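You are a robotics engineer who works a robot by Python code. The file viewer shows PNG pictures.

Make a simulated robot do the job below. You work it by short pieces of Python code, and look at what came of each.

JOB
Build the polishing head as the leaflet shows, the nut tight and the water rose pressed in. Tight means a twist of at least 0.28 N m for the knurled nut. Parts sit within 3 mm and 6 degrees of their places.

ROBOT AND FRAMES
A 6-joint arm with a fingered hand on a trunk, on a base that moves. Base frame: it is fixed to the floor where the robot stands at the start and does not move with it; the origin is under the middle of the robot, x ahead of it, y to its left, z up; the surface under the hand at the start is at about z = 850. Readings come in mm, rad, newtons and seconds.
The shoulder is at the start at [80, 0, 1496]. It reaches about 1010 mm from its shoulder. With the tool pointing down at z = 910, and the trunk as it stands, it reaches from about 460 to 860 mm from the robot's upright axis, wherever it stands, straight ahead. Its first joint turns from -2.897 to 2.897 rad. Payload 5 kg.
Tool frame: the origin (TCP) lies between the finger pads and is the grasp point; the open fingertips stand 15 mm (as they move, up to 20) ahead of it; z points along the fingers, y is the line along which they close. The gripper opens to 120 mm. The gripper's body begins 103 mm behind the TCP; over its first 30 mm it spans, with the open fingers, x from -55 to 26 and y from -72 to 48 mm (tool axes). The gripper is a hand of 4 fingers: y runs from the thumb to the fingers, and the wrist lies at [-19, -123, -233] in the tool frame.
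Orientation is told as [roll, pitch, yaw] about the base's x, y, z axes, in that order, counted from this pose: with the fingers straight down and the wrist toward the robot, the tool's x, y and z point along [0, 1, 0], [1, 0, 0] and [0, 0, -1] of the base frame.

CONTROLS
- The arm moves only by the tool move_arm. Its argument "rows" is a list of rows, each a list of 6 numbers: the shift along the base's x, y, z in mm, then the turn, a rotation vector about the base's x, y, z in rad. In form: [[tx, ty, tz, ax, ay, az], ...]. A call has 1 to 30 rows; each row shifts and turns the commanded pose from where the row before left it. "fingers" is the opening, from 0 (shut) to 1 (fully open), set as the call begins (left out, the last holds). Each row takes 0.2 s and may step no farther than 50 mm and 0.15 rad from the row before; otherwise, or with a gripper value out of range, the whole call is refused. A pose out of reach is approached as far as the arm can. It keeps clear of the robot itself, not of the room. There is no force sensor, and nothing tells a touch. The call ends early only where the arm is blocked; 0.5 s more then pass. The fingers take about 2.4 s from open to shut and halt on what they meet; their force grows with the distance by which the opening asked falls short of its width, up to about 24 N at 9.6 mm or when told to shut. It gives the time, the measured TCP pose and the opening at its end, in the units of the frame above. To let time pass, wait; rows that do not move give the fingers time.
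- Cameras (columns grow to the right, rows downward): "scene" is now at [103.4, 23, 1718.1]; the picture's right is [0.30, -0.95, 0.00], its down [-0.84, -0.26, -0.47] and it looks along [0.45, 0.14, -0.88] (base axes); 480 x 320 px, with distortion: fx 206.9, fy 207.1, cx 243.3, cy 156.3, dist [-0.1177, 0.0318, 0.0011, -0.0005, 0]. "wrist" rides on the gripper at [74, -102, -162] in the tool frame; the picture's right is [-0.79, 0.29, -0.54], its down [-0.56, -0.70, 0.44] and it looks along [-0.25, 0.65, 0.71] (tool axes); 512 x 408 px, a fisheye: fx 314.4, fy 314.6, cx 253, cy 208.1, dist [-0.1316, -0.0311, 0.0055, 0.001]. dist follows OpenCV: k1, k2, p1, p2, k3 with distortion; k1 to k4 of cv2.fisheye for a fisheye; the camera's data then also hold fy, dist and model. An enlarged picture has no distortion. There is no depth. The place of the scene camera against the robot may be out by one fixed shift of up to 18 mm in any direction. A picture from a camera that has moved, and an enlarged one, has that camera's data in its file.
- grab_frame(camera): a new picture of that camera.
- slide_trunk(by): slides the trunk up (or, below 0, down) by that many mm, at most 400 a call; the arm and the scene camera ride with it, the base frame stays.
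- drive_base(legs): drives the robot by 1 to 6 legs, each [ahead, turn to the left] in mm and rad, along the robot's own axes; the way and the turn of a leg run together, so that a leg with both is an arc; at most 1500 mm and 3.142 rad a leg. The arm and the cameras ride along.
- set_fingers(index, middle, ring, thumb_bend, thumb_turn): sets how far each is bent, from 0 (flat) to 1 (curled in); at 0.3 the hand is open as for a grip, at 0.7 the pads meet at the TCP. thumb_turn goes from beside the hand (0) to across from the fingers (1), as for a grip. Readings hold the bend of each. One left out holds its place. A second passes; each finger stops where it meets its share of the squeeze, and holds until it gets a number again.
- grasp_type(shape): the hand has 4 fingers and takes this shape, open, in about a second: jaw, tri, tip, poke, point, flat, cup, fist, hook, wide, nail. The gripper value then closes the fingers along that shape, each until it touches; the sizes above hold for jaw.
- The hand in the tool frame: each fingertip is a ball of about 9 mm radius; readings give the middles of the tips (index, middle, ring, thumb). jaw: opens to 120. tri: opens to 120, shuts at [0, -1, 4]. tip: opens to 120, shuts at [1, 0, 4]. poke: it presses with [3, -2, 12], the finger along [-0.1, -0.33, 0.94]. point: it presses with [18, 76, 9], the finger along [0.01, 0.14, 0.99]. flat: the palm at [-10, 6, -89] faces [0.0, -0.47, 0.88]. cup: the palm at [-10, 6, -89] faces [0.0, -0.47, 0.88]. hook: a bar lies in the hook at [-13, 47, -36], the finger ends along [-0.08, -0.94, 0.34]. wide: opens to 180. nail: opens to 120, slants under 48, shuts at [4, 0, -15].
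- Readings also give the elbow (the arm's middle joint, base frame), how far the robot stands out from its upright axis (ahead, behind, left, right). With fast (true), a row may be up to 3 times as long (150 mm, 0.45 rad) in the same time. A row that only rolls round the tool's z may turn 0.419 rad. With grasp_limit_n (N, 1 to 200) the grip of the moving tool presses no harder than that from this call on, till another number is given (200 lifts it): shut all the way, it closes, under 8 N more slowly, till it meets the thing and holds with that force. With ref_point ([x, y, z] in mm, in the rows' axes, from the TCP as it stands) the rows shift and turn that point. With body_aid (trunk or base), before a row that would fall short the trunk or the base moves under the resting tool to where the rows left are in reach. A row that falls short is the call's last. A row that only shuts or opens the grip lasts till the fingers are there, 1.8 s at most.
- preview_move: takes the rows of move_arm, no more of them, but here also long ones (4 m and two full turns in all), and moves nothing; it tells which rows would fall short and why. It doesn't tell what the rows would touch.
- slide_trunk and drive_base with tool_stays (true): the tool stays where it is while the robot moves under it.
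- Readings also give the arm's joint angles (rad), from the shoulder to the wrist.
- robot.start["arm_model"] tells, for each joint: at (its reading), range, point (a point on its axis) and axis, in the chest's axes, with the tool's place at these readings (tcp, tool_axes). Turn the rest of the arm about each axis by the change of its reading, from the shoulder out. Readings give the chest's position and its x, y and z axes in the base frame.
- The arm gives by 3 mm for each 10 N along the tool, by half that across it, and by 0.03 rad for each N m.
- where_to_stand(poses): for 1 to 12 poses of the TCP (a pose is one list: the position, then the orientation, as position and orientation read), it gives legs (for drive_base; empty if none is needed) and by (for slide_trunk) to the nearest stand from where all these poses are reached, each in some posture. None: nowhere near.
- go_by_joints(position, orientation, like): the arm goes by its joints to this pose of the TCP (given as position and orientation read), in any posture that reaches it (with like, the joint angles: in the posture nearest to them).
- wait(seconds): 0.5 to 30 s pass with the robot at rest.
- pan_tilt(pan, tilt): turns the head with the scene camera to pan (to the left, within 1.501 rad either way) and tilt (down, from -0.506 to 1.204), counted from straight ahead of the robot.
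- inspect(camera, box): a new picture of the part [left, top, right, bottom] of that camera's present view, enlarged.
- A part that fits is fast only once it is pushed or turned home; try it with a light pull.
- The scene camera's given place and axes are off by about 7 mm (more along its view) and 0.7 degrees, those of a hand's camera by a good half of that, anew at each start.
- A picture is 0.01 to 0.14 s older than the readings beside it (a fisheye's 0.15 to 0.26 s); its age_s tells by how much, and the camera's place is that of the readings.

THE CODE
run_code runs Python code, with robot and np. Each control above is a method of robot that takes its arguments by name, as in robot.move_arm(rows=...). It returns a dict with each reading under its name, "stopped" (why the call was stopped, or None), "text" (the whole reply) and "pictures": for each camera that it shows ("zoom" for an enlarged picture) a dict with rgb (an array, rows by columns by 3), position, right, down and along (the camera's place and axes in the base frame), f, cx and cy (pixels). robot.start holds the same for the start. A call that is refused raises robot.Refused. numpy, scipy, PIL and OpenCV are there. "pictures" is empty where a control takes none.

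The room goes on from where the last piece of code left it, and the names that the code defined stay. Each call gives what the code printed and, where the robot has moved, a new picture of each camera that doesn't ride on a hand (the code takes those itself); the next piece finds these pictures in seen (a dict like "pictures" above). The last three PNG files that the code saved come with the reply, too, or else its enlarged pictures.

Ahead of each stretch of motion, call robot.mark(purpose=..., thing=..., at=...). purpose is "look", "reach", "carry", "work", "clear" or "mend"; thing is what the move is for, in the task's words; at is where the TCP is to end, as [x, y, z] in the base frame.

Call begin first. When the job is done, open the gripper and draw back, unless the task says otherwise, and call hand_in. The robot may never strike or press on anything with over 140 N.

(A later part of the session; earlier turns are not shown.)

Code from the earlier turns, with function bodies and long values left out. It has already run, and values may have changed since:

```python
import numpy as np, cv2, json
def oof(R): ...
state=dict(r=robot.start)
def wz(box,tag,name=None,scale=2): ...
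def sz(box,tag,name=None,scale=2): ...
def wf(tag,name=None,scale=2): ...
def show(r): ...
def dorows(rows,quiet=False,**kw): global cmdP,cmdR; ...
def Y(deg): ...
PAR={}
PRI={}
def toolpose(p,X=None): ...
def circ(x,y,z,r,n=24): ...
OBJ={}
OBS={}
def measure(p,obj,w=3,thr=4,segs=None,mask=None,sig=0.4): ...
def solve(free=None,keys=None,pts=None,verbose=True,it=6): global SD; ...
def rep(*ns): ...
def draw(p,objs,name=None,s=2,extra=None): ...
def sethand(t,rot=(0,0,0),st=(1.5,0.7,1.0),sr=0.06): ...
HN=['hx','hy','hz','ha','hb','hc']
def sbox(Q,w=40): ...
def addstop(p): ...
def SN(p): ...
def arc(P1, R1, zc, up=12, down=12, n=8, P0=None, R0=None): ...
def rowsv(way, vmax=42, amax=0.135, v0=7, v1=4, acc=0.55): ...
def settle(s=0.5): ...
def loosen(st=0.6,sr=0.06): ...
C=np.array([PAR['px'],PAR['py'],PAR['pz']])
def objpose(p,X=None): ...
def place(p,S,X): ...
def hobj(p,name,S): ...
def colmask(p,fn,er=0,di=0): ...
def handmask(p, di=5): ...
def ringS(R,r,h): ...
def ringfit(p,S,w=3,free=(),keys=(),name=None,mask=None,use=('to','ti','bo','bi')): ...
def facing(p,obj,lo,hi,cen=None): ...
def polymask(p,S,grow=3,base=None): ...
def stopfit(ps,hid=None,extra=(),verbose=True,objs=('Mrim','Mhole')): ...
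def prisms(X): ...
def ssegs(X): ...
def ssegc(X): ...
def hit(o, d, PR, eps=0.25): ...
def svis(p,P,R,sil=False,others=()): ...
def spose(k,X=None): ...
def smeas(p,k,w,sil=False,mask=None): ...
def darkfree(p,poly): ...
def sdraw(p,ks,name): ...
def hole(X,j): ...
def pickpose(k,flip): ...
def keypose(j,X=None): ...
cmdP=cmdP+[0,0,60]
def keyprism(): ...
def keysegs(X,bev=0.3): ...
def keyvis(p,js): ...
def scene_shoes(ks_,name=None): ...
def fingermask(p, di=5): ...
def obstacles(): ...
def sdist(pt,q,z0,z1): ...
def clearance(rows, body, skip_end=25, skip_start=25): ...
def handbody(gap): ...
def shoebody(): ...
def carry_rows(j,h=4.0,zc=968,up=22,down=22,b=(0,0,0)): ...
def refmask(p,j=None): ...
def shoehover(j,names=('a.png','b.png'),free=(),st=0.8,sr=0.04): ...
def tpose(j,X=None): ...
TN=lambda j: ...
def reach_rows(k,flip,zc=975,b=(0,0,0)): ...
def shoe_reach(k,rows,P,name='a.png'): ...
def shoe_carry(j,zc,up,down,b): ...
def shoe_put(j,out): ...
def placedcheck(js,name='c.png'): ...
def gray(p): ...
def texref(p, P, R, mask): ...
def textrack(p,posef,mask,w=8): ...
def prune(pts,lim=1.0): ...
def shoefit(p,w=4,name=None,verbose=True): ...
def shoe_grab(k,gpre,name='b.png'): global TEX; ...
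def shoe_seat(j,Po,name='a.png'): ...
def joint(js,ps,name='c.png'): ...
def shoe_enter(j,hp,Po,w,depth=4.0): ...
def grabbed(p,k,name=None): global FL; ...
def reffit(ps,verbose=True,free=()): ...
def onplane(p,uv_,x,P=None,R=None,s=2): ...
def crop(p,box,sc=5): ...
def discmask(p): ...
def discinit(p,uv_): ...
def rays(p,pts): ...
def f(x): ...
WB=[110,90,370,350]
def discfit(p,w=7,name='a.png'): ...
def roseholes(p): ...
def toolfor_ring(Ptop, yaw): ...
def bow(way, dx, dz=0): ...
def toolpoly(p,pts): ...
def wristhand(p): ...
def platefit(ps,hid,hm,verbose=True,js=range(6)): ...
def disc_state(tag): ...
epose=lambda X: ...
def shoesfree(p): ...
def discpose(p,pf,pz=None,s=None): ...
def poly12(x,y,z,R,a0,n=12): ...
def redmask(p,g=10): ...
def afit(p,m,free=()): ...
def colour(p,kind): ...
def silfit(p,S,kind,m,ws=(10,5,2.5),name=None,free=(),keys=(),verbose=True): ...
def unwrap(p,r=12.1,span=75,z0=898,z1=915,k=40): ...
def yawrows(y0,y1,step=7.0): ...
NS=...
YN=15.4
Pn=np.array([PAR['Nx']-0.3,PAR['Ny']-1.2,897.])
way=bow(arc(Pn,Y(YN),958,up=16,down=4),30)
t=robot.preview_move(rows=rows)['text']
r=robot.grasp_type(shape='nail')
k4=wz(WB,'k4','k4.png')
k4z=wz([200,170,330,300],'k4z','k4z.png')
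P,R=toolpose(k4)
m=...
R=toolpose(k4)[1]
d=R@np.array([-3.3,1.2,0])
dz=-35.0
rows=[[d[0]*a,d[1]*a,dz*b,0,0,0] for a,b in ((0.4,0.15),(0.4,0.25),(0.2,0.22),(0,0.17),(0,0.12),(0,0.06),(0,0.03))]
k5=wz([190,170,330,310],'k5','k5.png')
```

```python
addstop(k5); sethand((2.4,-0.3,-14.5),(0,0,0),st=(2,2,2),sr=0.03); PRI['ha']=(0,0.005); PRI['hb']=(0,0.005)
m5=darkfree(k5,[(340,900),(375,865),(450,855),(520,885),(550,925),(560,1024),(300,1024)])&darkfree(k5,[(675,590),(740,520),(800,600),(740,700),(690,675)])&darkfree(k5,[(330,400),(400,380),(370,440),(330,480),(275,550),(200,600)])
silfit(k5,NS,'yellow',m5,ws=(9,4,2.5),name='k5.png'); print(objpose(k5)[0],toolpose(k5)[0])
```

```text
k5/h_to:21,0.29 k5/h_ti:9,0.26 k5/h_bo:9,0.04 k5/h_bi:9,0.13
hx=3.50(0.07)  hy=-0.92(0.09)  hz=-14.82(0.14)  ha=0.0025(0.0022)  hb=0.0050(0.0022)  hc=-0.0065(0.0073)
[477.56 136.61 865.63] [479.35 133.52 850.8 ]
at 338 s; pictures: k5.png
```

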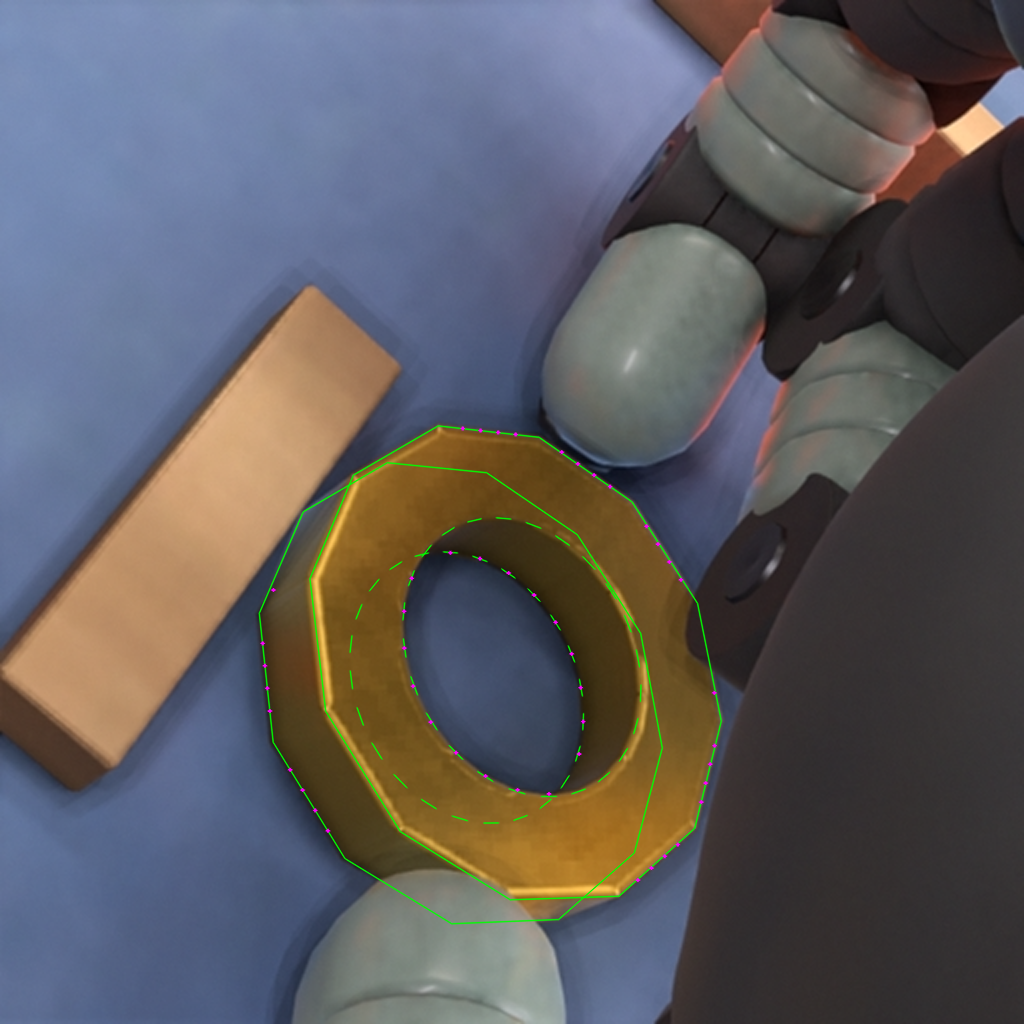

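```python
d=toolpose(k5)[1]@np.array([0.7,-0.3,0])
dorows([[float(d[0]),float(d[1]),-2.0,0,0,0],[0,0,-1.0,0,0,0]],quiet=True)
dorows([[0]*6],quiet=True,fingers=0.0,grasp_limit_n=5); settle()
k6=wz([190,170,330,310],'k6','k6.png')
```

```text
t 340.3 stopped None pos [479.3, 134.6, 850.4] ori [0.005, -0.006, 0.269] gap 38.7
  cmd [478.55 132.96 848.5 ] [0.   0.   0.27] err [0.75 1.64 1.9 ] [ 6. -4.  0.] tips [[2.6, 27.8, -14.1], [-12.1, -4.3, -59.6], [-32.5, -7.7, -69.6], [3.0, -30.5, -17.2]] chest [-0.9, -0.1, 1512.0]
at 340 s; pictures: scene, k6.png
```

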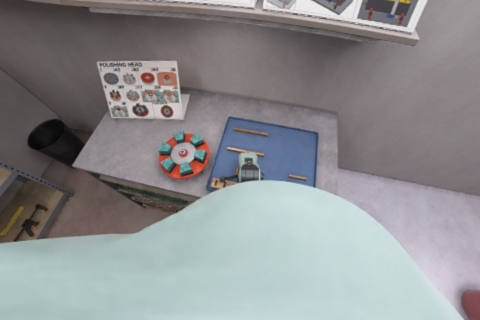

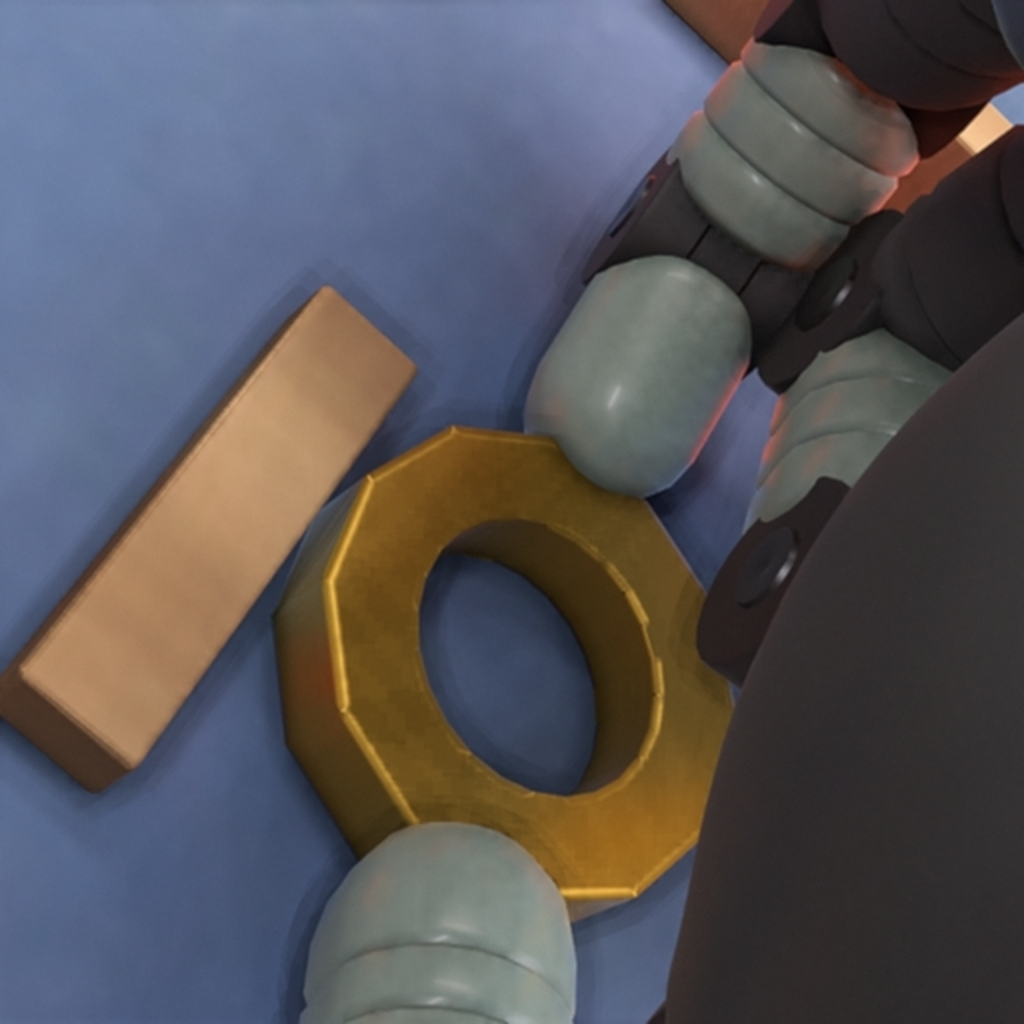

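```python
robot.mark(purpose='carry',thing='knurled nut',at=[462.,426.,906.])
dorows([[0,0,4,0,0,0],[0,0,8,0,0,0]],quiet=True); settle()
k7=wz([190,170,330,310],'k7')
m7=darkfree(k7,[(345,860),(400,815),(470,810),(540,860),(580,930),(580,1024),(300,1024)])&darkfree(k7,[(685,600),(750,520),(800,600),(760,900),(685,850),(715,720)])&darkfree(k7,[(515,400),(520,445),(560,455),(600,500),(650,512),(700,470),(600,380)])
loosen(2,0.1); silfit(k7,NS,'yellow',m7,ws=(12,6,2.5),name='k7.png'); print(objpose(k7))
```

```text
t 341.7 stopped None pos [478.9, 134.8, 859.4] ori [0.005, 0.0, 0.27] gap 37.9
  cmd [478.55 132.96 860.5 ] [0.   0.   0.27] err [ 0.35  1.84 -1.1 ] [5. 1. 1.] tips [[3.1, 27.0, -14.1], [-12.2, -3.9, -67.2], [-33.3, -5.9, -75.5], [2.9, -29.1, -17.6]] chest [-0.6, -0.0, 1512.0]
k7/h_to:14,0.06 k7/h_ti:9,0.31 k7/h_bo:11,0.15 k7/h_bi:9,0.41
hx=2.67(0.06)  hy=-0.16(0.09)  hz=-15.26(0.14)  ha=0.0415(0.0023)  hb=0.0040(0.0027)  hc=0.0023(0.0082)
(array([477.39, 137.53, 875.03]), array([[ 0.96, -0.26,  0.04],
       [ 0.27,  0.96,  0.  ],
       [-0.04,  0.01,  1.  ]]))
at 342 s; pictures: scene, k7.png
```

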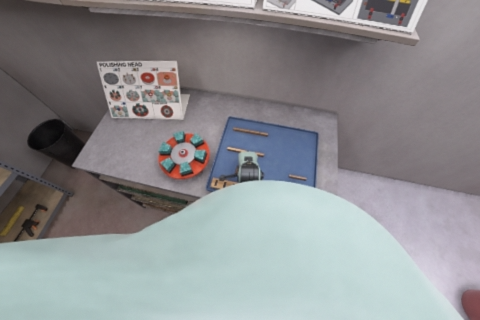

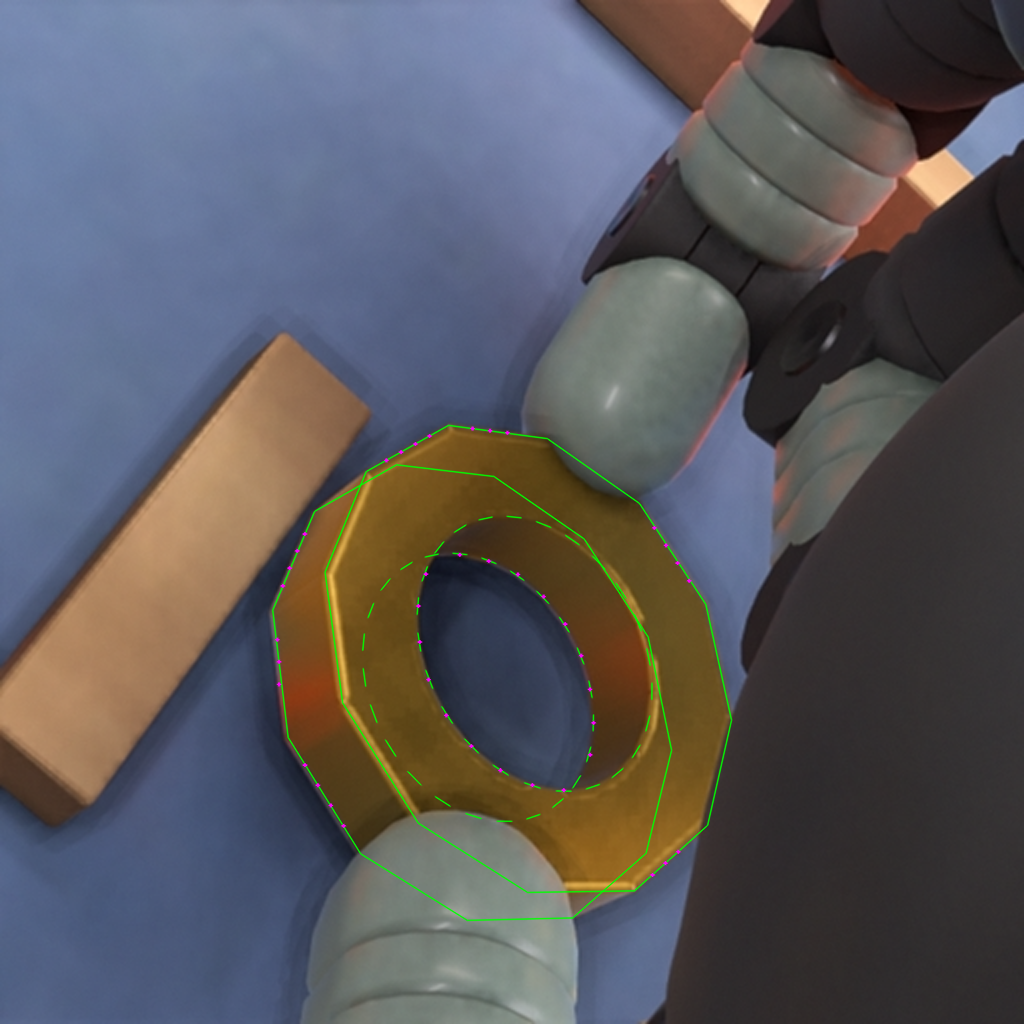

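```python
h0=np.array([PAR[n] for n in HN]); settle(0.6)
k8=wz([190,170,330,310],'k8'); loosen(1,0.05); silfit(k8,NS,'yellow',m7,ws=(5,2.5)); h1=np.array([PAR[n] for n in HN]); print(np.round(h1-h0,3))
Pt,Rt=toolfor_ring([C[0],C[1],913.6+3.5+9.92],125.25); Pt=Pt+[-0.3,-1.2,1.0]; print(Pt,oof(Rt))
way=bow(arc(Pt,Rt,944,up=10,down=14),22)
rows=rowsv(way,vmax=34,v0=5); t=robot.preview_move(rows=rows)['text']; print(t)
P=cmdP.copy()
for w in rows: P=P+w[:3]; print(np.round(P),end=' ')
```

```text
t 342.3 stopped None pos [479.0, 134.9, 859.4] ori [0.005, 0.0, 0.27] gap 37.9
  cmd [478.55 132.96 860.5 ] [0.   0.   0.27] err [ 0.45  1.94 -1.1 ] [5. 1. 1.] tips [[3.1, 27.0, -14.1], [-12.2, -3.9, -67.2], [-33.3, -5.9, -75.5], [2.9, -29.1, -17.6]] chest [-0.4, -0.0, 1512.0]
k8/h_to:14,0.05 k8/h_ti:9,0.21 k8/h_bo:11,0.13 k8/h_bi:9,0.38
hx=2.68(0.06)  hy=-0.17(0.09)  hz=-15.28(0.14)  ha=0.0419(0.0023)  hb=0.0040(0.0027)  hc=0.0027(0.0081)
[ 0.01 -0.01 -0.01  0.    0.    0.  ]
[461.   427.17 912.78] [-0.   -0.04  2.19]
every row is in reach
fingertips at the last pose, as now bent (base frame): [[443.0, 449.0, 927.0], [474.0, 431.0, 979.0], [493.0, 440.0, 988.0], [476.0, 402.0, 928.0]]
[479. 133. 867.] [480. 137. 880.] [485. 149. 902.] [489. 168. 914.] [492. 188. 924.] [493. 207. 930.] [494. 227. 936.] [493. 247. 939.] [492. 267. 942.] [490. 287. 944.] [487. 306. 945.] [483. 326. 946.] [480. 345. 946.] [475. 365. 945.] [471. 385. 943.] [466. 404. 939.] [463. 419. 933.] [461. 427. 926.] [461. 427. 918.] [461. 427. 913.]
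at 342 s; pictures: scene, 771_zoom.png
```

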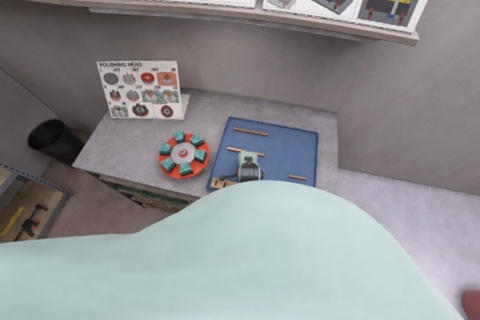

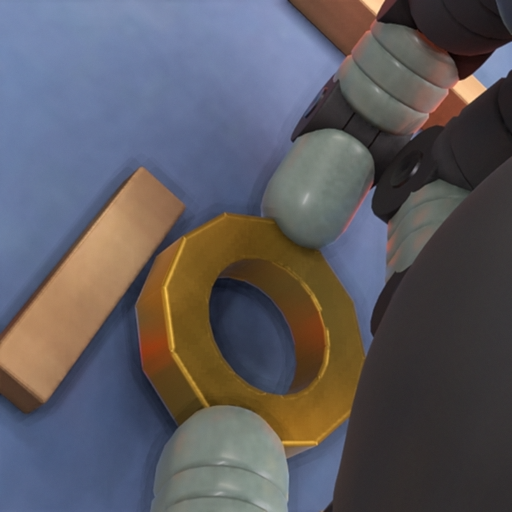

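```python
dorows(rows,quiet=True); settle()
k9=wz(WB,'k9','k9.png'); k9f=wf('k9f'); k9z=wz([190,170,330,310],'k9z')
loosen(1,0.06); silfit(k9z,NS,'yellow',m7,ws=(8,4,2.5),name='k9z.png')
```

```text
t 347.2 stopped None pos [461.0, 429.5, 911.5] ori [-0.001, -0.039, 2.186] gap 37.4
  cmd [461.   427.17 912.78] [-0.   -0.04  2.19] err [ 0.    2.33 -1.28] [-4.  1.  0.] tips [[3.3, 28.3, -15.0], [-12.2, -3.9, -67.2], [-33.3, -5.9, -75.5], [2.9, -29.1, -17.6]] chest [-0.3, 0.3, 1512.0]
k9z/h_to:10,0.23 k9z/h_ti:9,0.32 k9z/h_bo:12,0.23 k9z/h_bi:9,0.26
hx=3.00(0.07)  hy=-0.66(0.10)  hz=-15.67(0.16)  ha=0.0259(0.0024)  hb=0.0038(0.0031)  hc=0.0015(0.0093)
at 347 s; pictures: scene, k9.png, k9z.png
```

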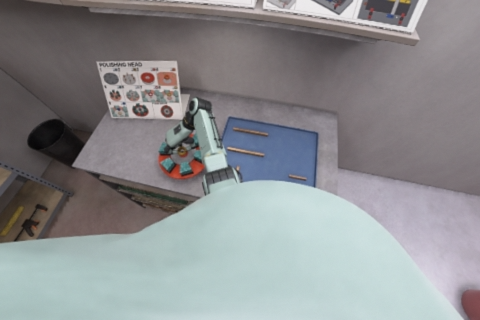

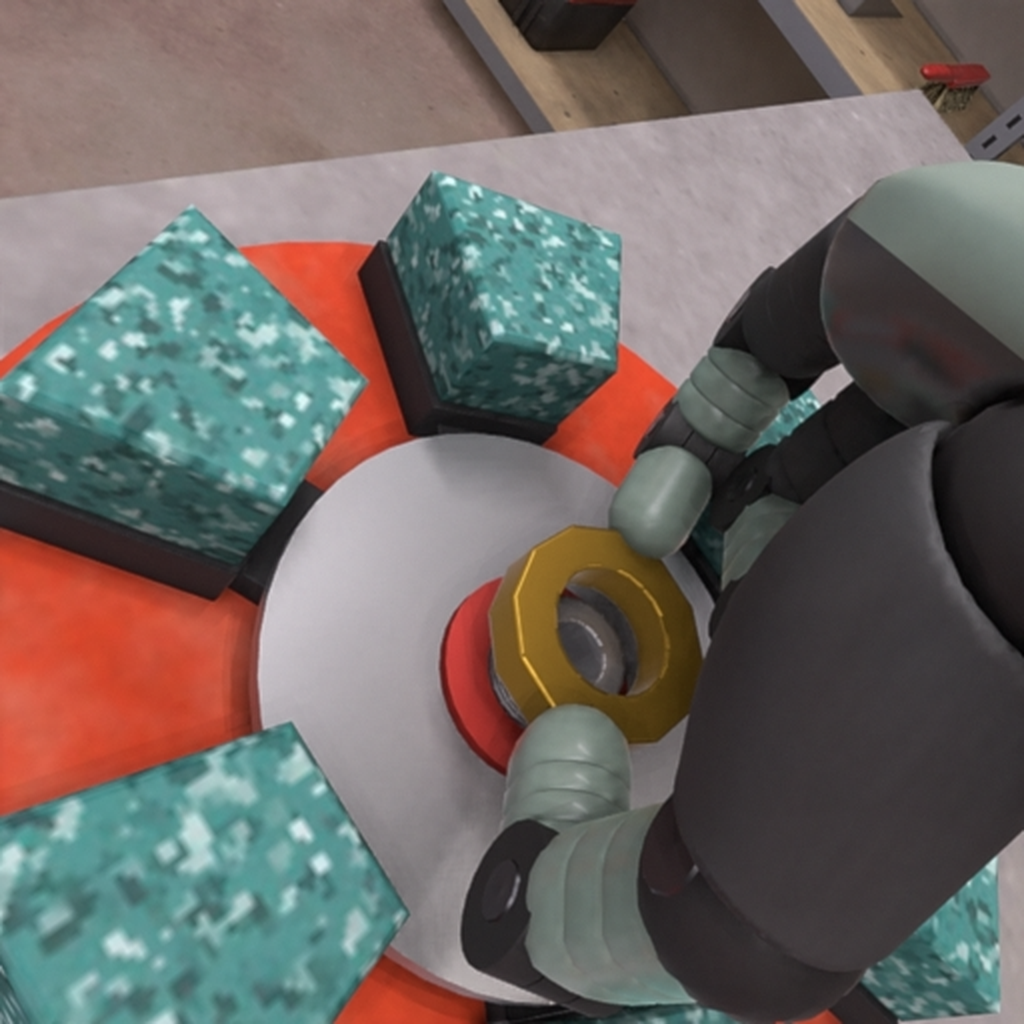

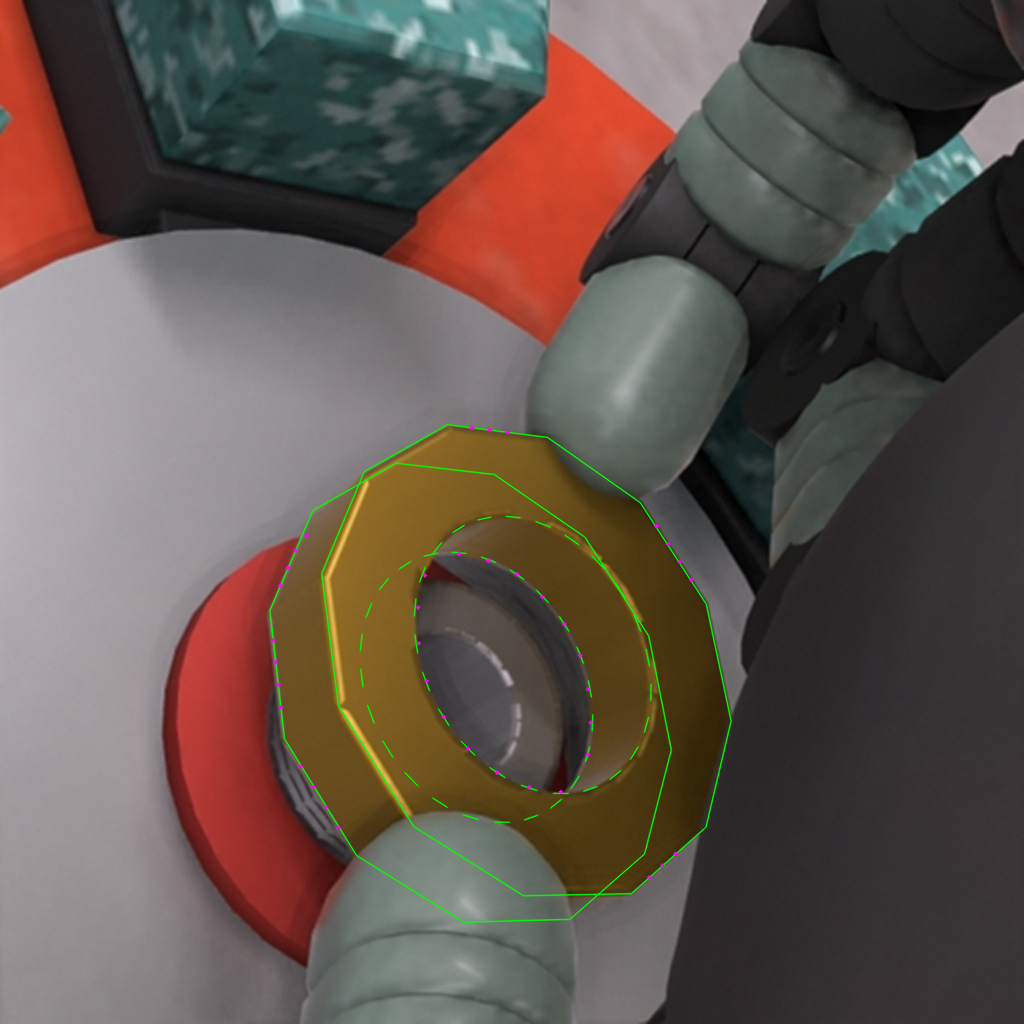

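```python
def nailhand(p): return wristhand(p)&~polymask(p,place(p,NS['to'],PAR),6)&darkfree(p,[(600,520),(640,430),(700,340),(760,250),(900,180),(1024,180),(1024,1024),(470,1024),(455,900),(500,760),(560,690),(640,560)]) if p['f']<700 and p['rgb'].shape[0]==512 else wristhand(p)
ks=platefit([k9,k9f],[OBJ['Eto'](PAR)],nailhand,verbose=False)
mm=polymask(k9z,place(k9z,NS['bi'],PAR),-5)&polymask(k9z,place(k9z,NS['ti'],PAR),-5)
measure(k9z,'spi',w=4,thr=3,mask=mm)
solve(SN(k9),ks+[(k9z['i'],'spi')],[],verbose=True); rep(*SN(k9))
for k in ks: del OBS[k]
draw(k9z,['h_to','h_bi','spi','spo',circ(C[0],C[1],901,22,36)],'k9z.png',2)
P,R=objpose(k9z); print('nut top',P,'bottom',P-9.92*R[:,2],'normal',np.round(R[:,2],3),'tool',toolpose(k9z)[0])
```

```text
k9/Mrim:6,0.27 k9/ts2:43,0.43 k9/ts3:40,0.52 k9/ts4:12,0.30 k9f/Mrim:3,0.55 k9f/Mrimb:1,1.73 k9f/ts0:7,0.76 k9f/ts2:18,0.97 k9f/ts3:12,1.08 k9f/ts4:6,1.22 k9f/ts5:7,0.32 k9z/spi:4,0.55
s347.2x=-0.20(0.05)  s347.2y=-0.24(0.09)  s347.2z=-0.61(0.12)  s347.2a=0.0041(0.0010)  s347.2b=0.0044(0.0008)  s347.2c=0.0002(0.0006)
nut top [459.58 425.89 926.48] bottom [459.44 426.02 916.56] normal [ 0.01 -0.01  1.  ] tool [461.24 428.73 910.85]
at 347 s; pictures: k9z.png
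```

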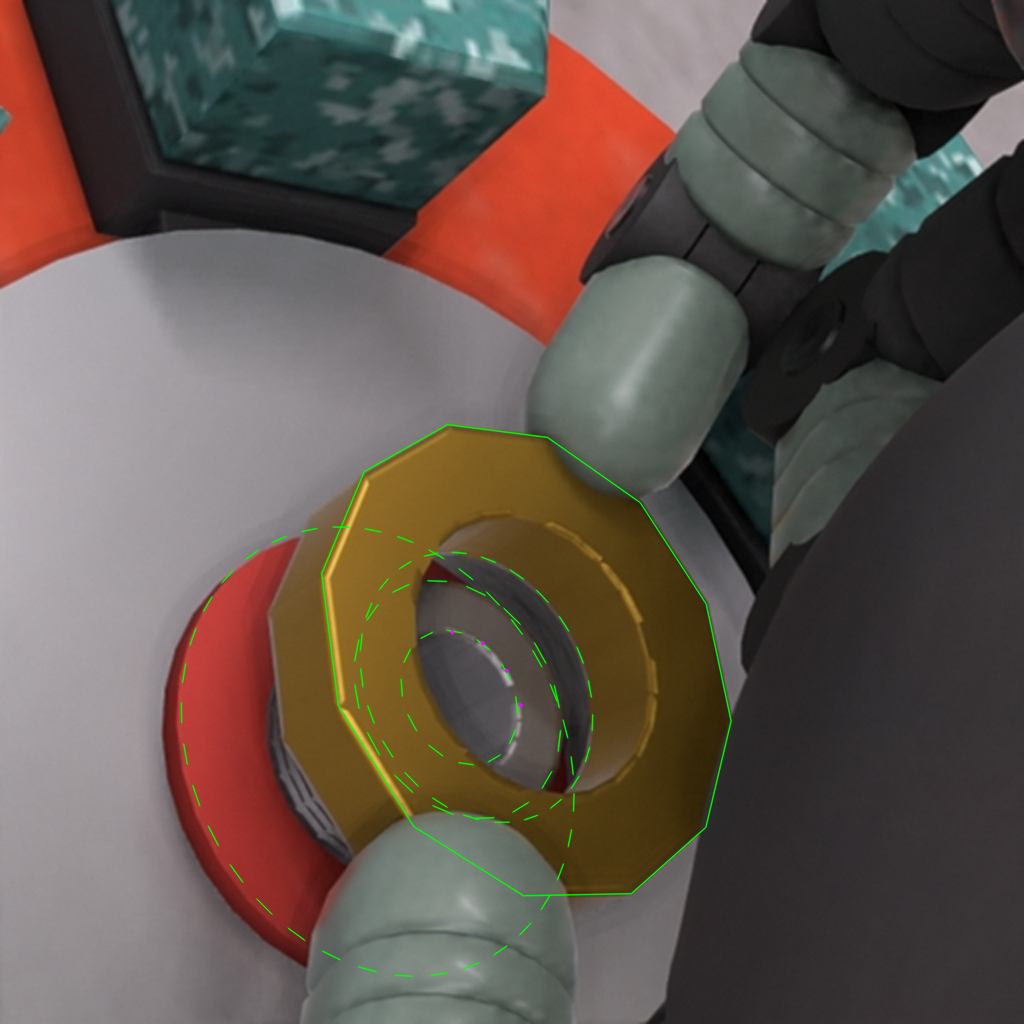

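```python
dorows([[0,0,-1.5,0,0,0],[0,0,-2,0,0,0],[0,0,-2,0,0,0],[0,0,-1.5,0,0,0]],quiet=True); settle()
k10=wz(WB,'k10'); k10f=wf('k10f'); k10z=wz([190,170,330,310],'k10z')
def nutstate(p,pf,pz,m,hm,name=None,ws=(8,4,2.5),js=range(6)):
    loosen(1,0.06); silfit(pz,NS,'yellow',m,ws=ws,name=name)
    ks=platefit([p,pf],[OBJ['Eto'](PAR)],hm,verbose=False,js=js)
    for k in ks: del OBS[k]
    P,R=objpose(pz); print('nut top',P,'normal',np.round(R[:,2],3),'yaw %.1f'%np.degrees(np.arctan2(R[1,0],R[0,0])),'tool',toolpose(pz)[0]); return P,R
nutstate(k10,k10f,k10z,m7,nailhand,'k10z.png');
```

```text
t 348.8 stopped None pos [461.7, 427.6, 905.3] ori [-0.001, -0.039, 2.186] gap 37.3
  cmd [461.   427.17 905.78] [-0.   -0.04  2.19] err [ 0.7   0.43 -0.48] [-4.  1.  0.] tips [[3.3, 28.3, -15.0], [-12.2, -3.9, -67.2], [-33.3, -5.9, -75.5], [2.8, -29.4, -15.9]] chest [-0.4, 0.2, 1512.0]
k10z/h_to:10,0.11 k10z/h_ti:9,0.35 k10z/h_bo:12,0.50 k10z/h_bi:1,0.19
hx=3.07(0.07)  hy=-0.75(0.10)  hz=-15.78(0.16)  ha=0.0206(0.0029)  hb=0.0057(0.0040)  hc=0.0013(0.0098)
nut top [459.74 424.21 921.47] normal [ 0.01 -0.01  1.  ] yaw 125.2 tool [461.49 427.15 905.74]
at 349 s; pictures: scene, k10z.png
```

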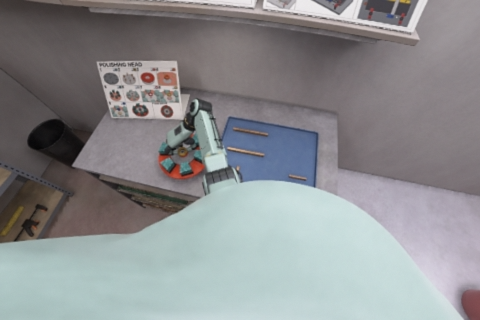

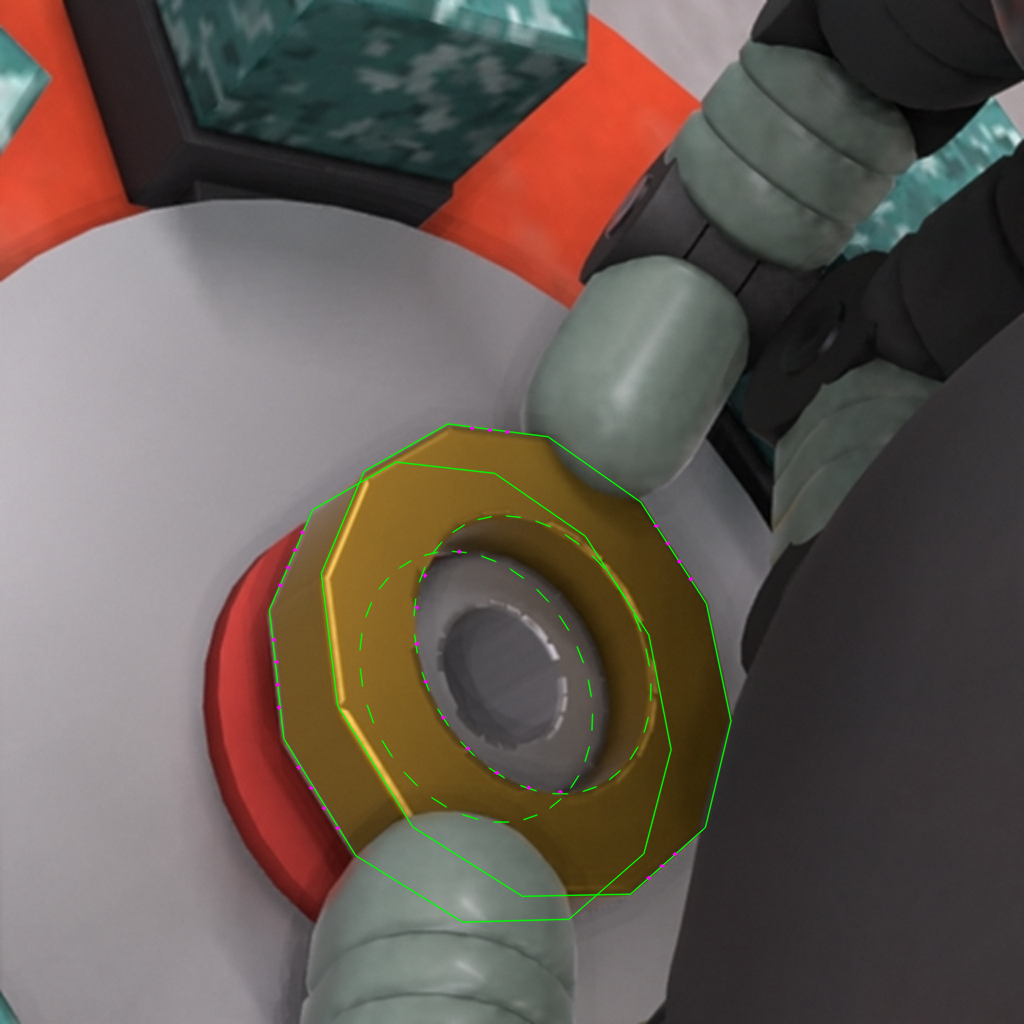

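```python
def spinfit(p,pf,pz,hm,js=range(6),name=None):
    mm=polymask(pz,place(pz,NS['ti'],PAR),-4)
    for w in (10,5):
        measure(pz,'spi',w=w,thr=3,mask=mm); solve(SN(p)[:3],[(pz['i'],'spi')],[],verbose=False)
    ks=platefit([p,pf],[OBJ['Eto'](PAR)],hm,verbose=False,js=js)
    measure(pz,'spi',w=3,thr=3,mask=mm); solve(SN(p),ks+[(pz['i'],'spi')],[],verbose=True); rep(*SN(p))
    for k in ks: del OBS[k]
    P,R=objpose(pz); print('nut top',P,'normal',np.round(R[:,2],3),'yaw %.1f'%np.degrees(np.arctan2(R[1,0],R[0,0])),'tool',toolpose(pz)[0])
    if name: draw(pz,['h_to','h_ti','spi','spo',circ(C[0],C[1],901,22,36)],name,2)
    return P,R
for n in SN(k10): PAR[n]=0.
spinfit(k10,k10f,k10z,nailhand,name='k10z.png');
```

```text
k10/Mrim:5,0.20 k10/ts2:44,0.27 k10/ts3:41,0.76 k10/ts4:12,0.20 k10f/Mrim:1,0.42 k10f/ts0:7,1.16 k10f/ts2:17,0.89 k10f/ts3:16,1.26 k10f/ts4:9,1.68 k10f/ts5:8,0.34 k10z/spi:9,0.59
s348.8x=-0.05(0.04)  s348.8y=-0.27(0.08)  s348.8z=0.56(0.10)  s348.8a=0.0023(0.0010)  s348.8b=-0.0004(0.0008)  s348.8c=-0.0001(0.0005)
nut top [459.61 424.39 921.4 ] normal [ 0.01 -0.01  1.  ] yaw 125.2 tool [461.36 427.33 905.68]
at 349 s; pictures: k10z.png
```

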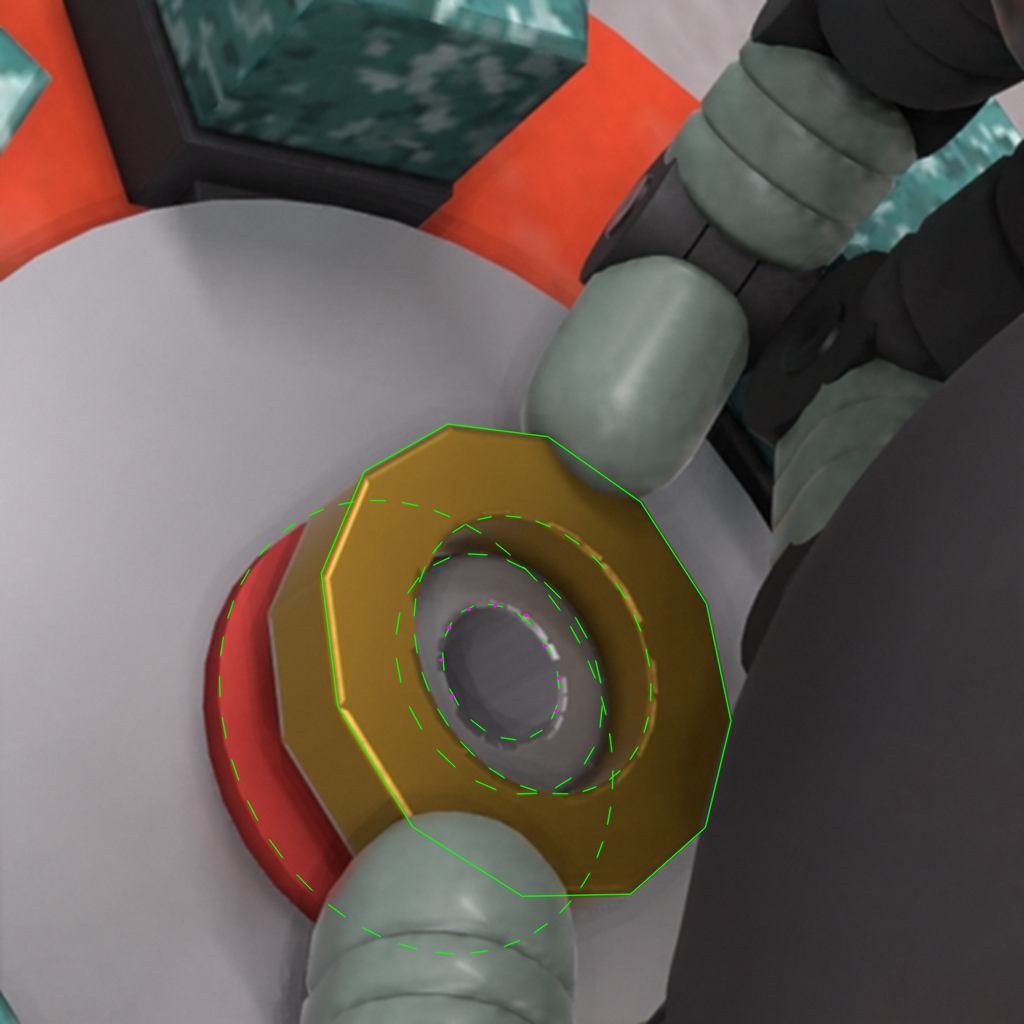

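```python
dorows([[0,0.3,-1.3,0,0,0],[0,0.2,-1.2,0,0,0]],quiet=True); settle()
k11=wz(WB,'k11'); k11f=wf('k11f'); k11z=wz([190,170,330,310],'k11z')
loosen(1,0.06); silfit(k11z,NS,'yellow',m7,ws=(8,4,2.5))
spinfit(k11,k11f,k11z,nailhand,name='k11z.png');
```

```text
t 350.0 stopped None pos [461.2, 428.5, 903.5] ori [-0.001, -0.039, 2.186] gap 37.4
  cmd [461.   427.67 903.28] [-0.   -0.04  2.19] err [0.2  0.83 0.22] [-4.  1.  0.] tips [[3.3, 27.9, -14.4], [-12.2, -3.9, -67.2], [-33.3, -5.9, -75.5], [2.5, -30.3, -16.5]] chest [-0.6, -0.1, 1512.0]
k11z/h_to:11,0.21 k11z/h_ti:9,0.54 k11z/h_bo:12,0.33
hx=2.85(0.07)  hy=-1.68(0.11)  hz=-15.56(0.16)  ha=-0.0330(0.0034)  hb=0.0599(0.0048)  hc=-0.0219(0.0090)
k11/Mrim:5,0.29 k11/ts2:45,0.32 k11/ts3:41,0.91 k11/ts4:12,0.15 k11f/Mrim:2,1.57 k11f/ts0:9,1.08 k11f/ts2:17,0.98 k11f/ts3:16,1.43 k11f/ts4:3,1.89 k11f/ts5:9,0.32 k11z/spi:10,0.45
s350.0x=0.27(0.04)  s350.0y=0.16(0.08)  s350.0z=-0.30(0.10)  s350.0a=0.0027(0.0010)  s350.0b=-0.0002(0.0008)  s350.0c=0.0012(0.0005)
nut top [460.23 425.3  919.15] normal [ 0.09 -0.03  1.  ] yaw 126.6 tool [461.26 428.86 903.68]
at 350 s; pictures: scene, k11z.png
```

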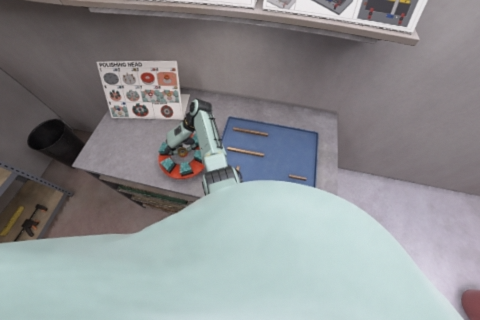

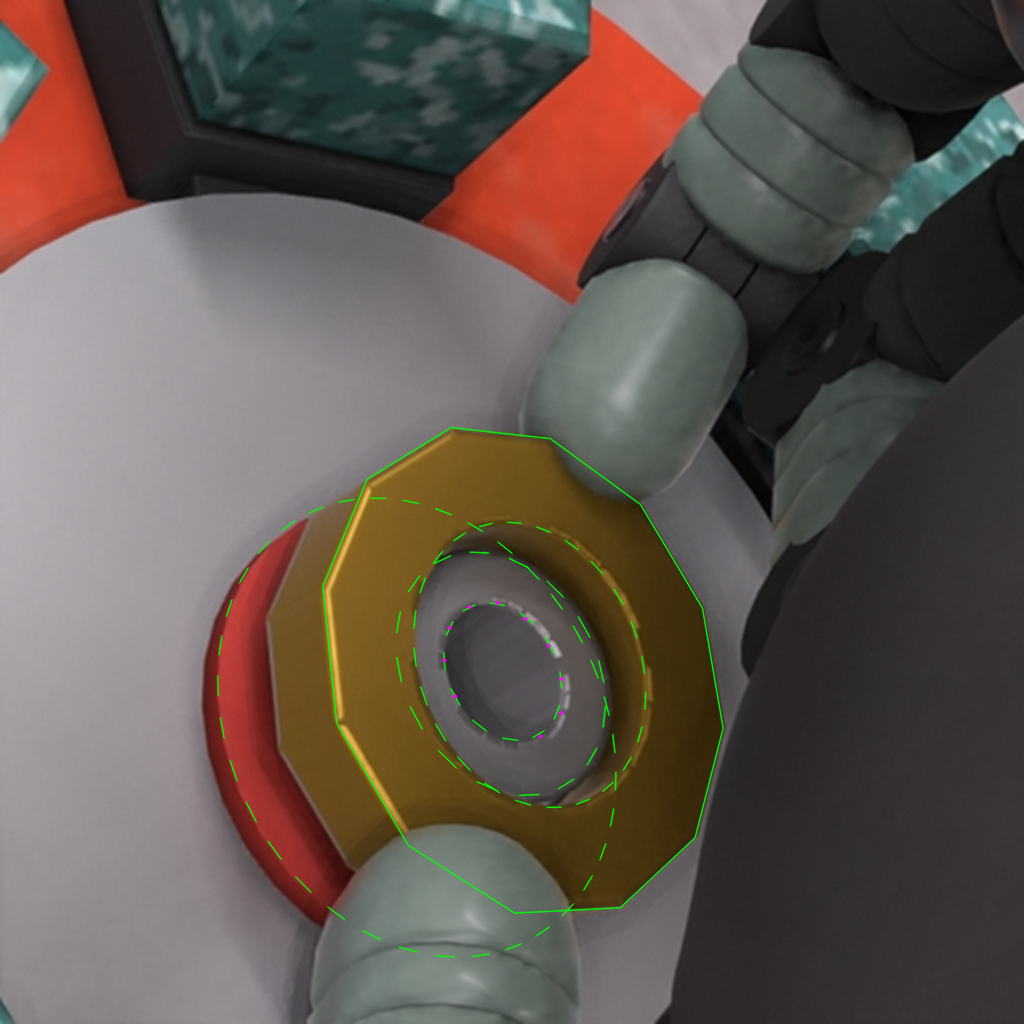

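```python
k11y=wz([225,225,305,305],'k11y','k11y.png')
s35=sz(sbox(np.array([C[0],C[1],912.]),14),'s35','s35.png')
```

```text
at 350 s; pictures: k11y.png, s35.png
```

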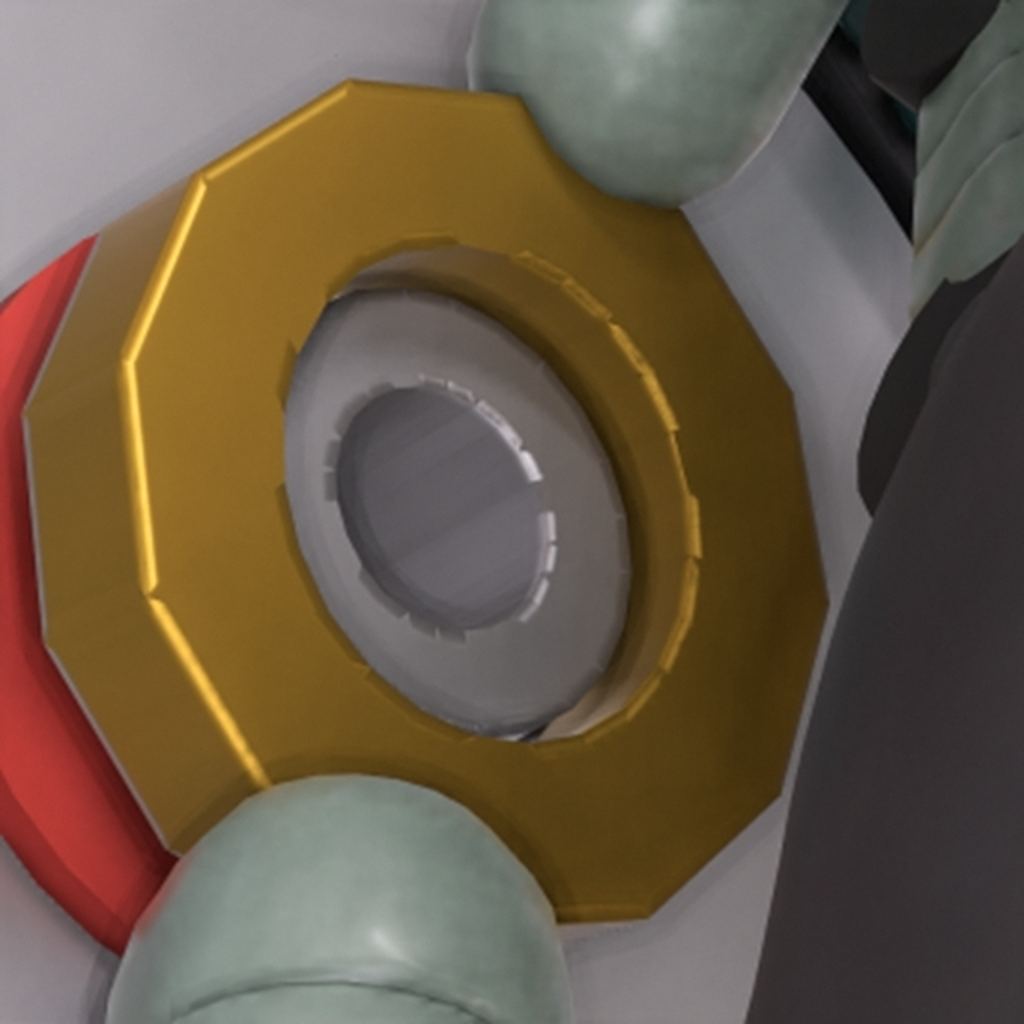

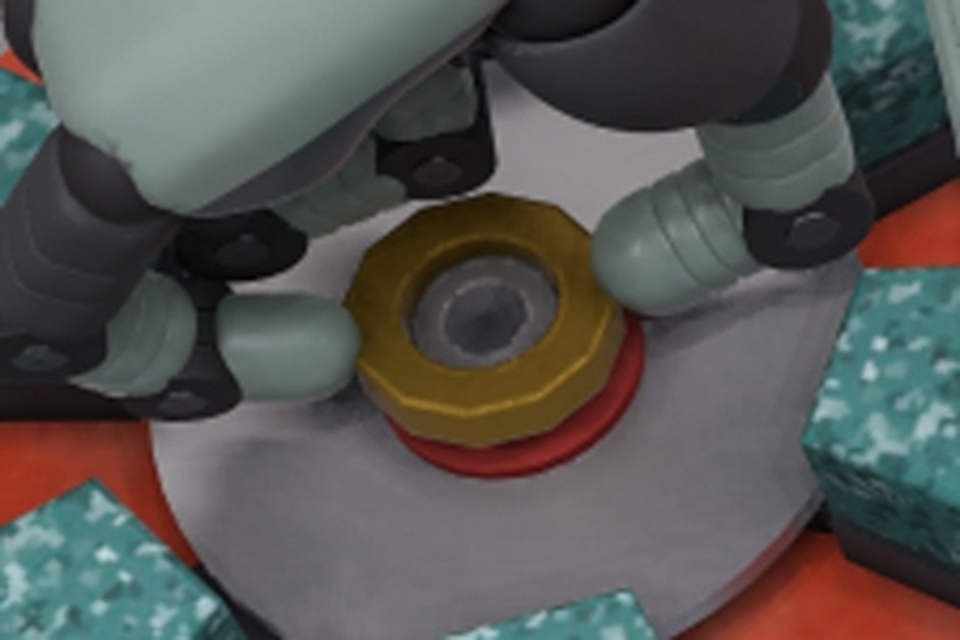

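```python
dorows([[-0.5,0.5,0.4,0,0,0],[-0.45,0.4,0.2,0,0,0]],quiet=True); settle()
k12=wz(WB,'k12'); k12f=wf('k12f'); k12z=wz([190,170,330,310],'k12z')
loosen(1,0.06); silfit(k12z,NS,'yellow',m7,ws=(8,4,2.5))
spinfit(k12,k12f,k12z,nailhand,name='k12z.png');
```

```text
t 351.0 stopped None pos [460.7, 428.6, 903.7] ori [-0.001, -0.038, 2.184] gap 37.3
  cmd [460.05 428.57 903.88] [-0.   -0.04  2.19] err [ 0.65  0.03 -0.18] [-5.  0. -2.] tips [[3.3, 27.9, -14.4], [-12.2, -3.9, -67.2], [-33.3, -5.9, -75.5], [2.5, -30.3, -16.5]] chest [-0.2, -0.2, 1512.0]
k12z/h_to:11,0.23 k12z/h_ti:9,0.61 k12z/h_bo:12,0.32
hx=2.59(0.07)  hy=-2.04(0.11)  hz=-15.35(0.16)  ha=-0.0300(0.0034)  hb=0.0533(0.0047)  hc=-0.0256(0.0088)
k12/Mrim:5,0.30 k12/ts2:45,0.34 k12/ts3:41,0.88 k12/ts4:12,0.19 k12f/Mrim:2,1.85 k12f/Mrimb:1,1.95 k12f/ts0:9,1.08 k12f/ts2:17,1.02 k12f/ts3:15,1.24 k12f/ts4:3,1.82 k12f/ts5:8,0.44 k12z/spi:11,0.62
s351.0x=0.12(0.04)  s351.0y=0.33(0.08)  s351.0z=-0.42(0.09)  s351.0a=0.0032(0.0010)  s351.0b=0.0001(0.0008)  s351.0c=0.0024(0.0005)
nut top [460.08 425.39 919.02] normal [ 0.08 -0.03  1.  ] yaw 126.8 tool [460.68 429.08 903.78]
at 351 s; pictures: scene, k12z.png
```

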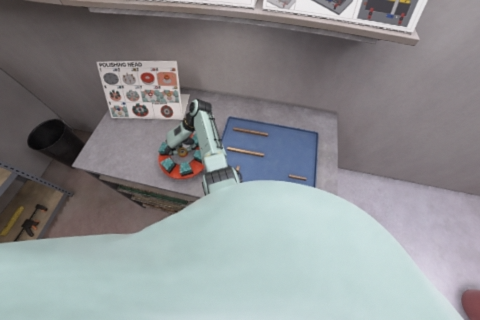

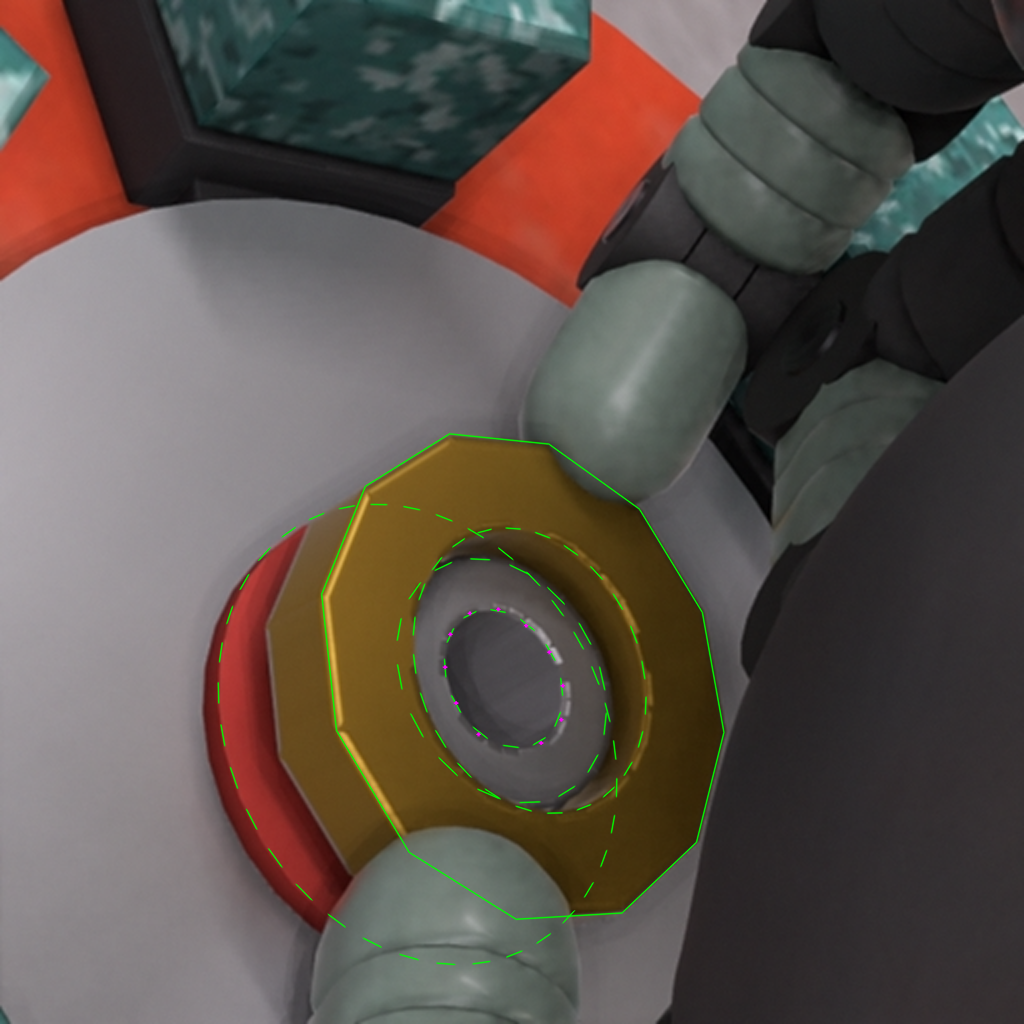

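```python
robot.mark(purpose='clear',thing='knurled nut',at=[460.,427.,945.])
dorows([[0,0,0,0,0,0]],quiet=True,fingers=0.4); settle()
k13=wz(WB,'k13'); k13f=wf('k13f'); k13z=wz([190,170,330,310],'k13z')
loosen(1.5,0.08); silfit(k13z,NS,'yellow',m7,ws=(12,6,2.5))
spinfit(k13,k13f,k13z,nailhand,name='k13z.png');
s36=sz(sbox(np.array([C[0],C[1],912.]),14),'s36','s36.png')
```

```text
t 353.0 stopped None pos [459.7, 428.6, 903.6] ori [-0.001, -0.038, 2.184] gap 47.6
  cmd [460.05 428.57 903.88] [-0.   -0.04  2.19] err [-0.35  0.03 -0.28] [-5.  0. -2.] tips [[2.2, 32.5, -15.4], [-11.6, -4.4, -55.3], [-33.3, -8.1, -65.7], [2.8, -34.3, -16.7]] chest [-0.4, 0.1, 1512.0]
k13z/h_to:16,0.17 k13z/h_ti:9,0.28 k13z/h_bo:12,0.52
hx=2.62(0.07)  hy=-2.79(0.10)  hz=-14.95(0.15)  ha=0.0434(0.0026)  hb=0.0083(0.0040)  hc=-0.0149(0.0082)
k13/Mrim:5,0.21 k13/ts2:45,0.22 k13/ts3:40,0.95 k13/ts4:12,0.24 k13f/Mrim:2,1.50 k13f/Mrimb:1,0.09 k13f/ts0:8,0.76 k13f/ts2:17,0.88 k13f/ts3:14,1.29 k13f/ts4:4,1.50 k13f/ts5:8,0.39 k13z/spi:10,0.26
s353.0x=0.62(0.03)  s353.0y=0.32(0.07)  s353.0z=-0.02(0.09)  s353.0a=0.0034(0.0010)  s353.0b=-0.0002(0.0008)  s353.0c=0.0013(0.0005)
nut top [459.7  425.26 918.23] normal [0.   0.01 1.  ] yaw 126.2 tool [459.9  429.58 903.42]
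at 353 s; pictures: scene, k13z.png, s36.png
```

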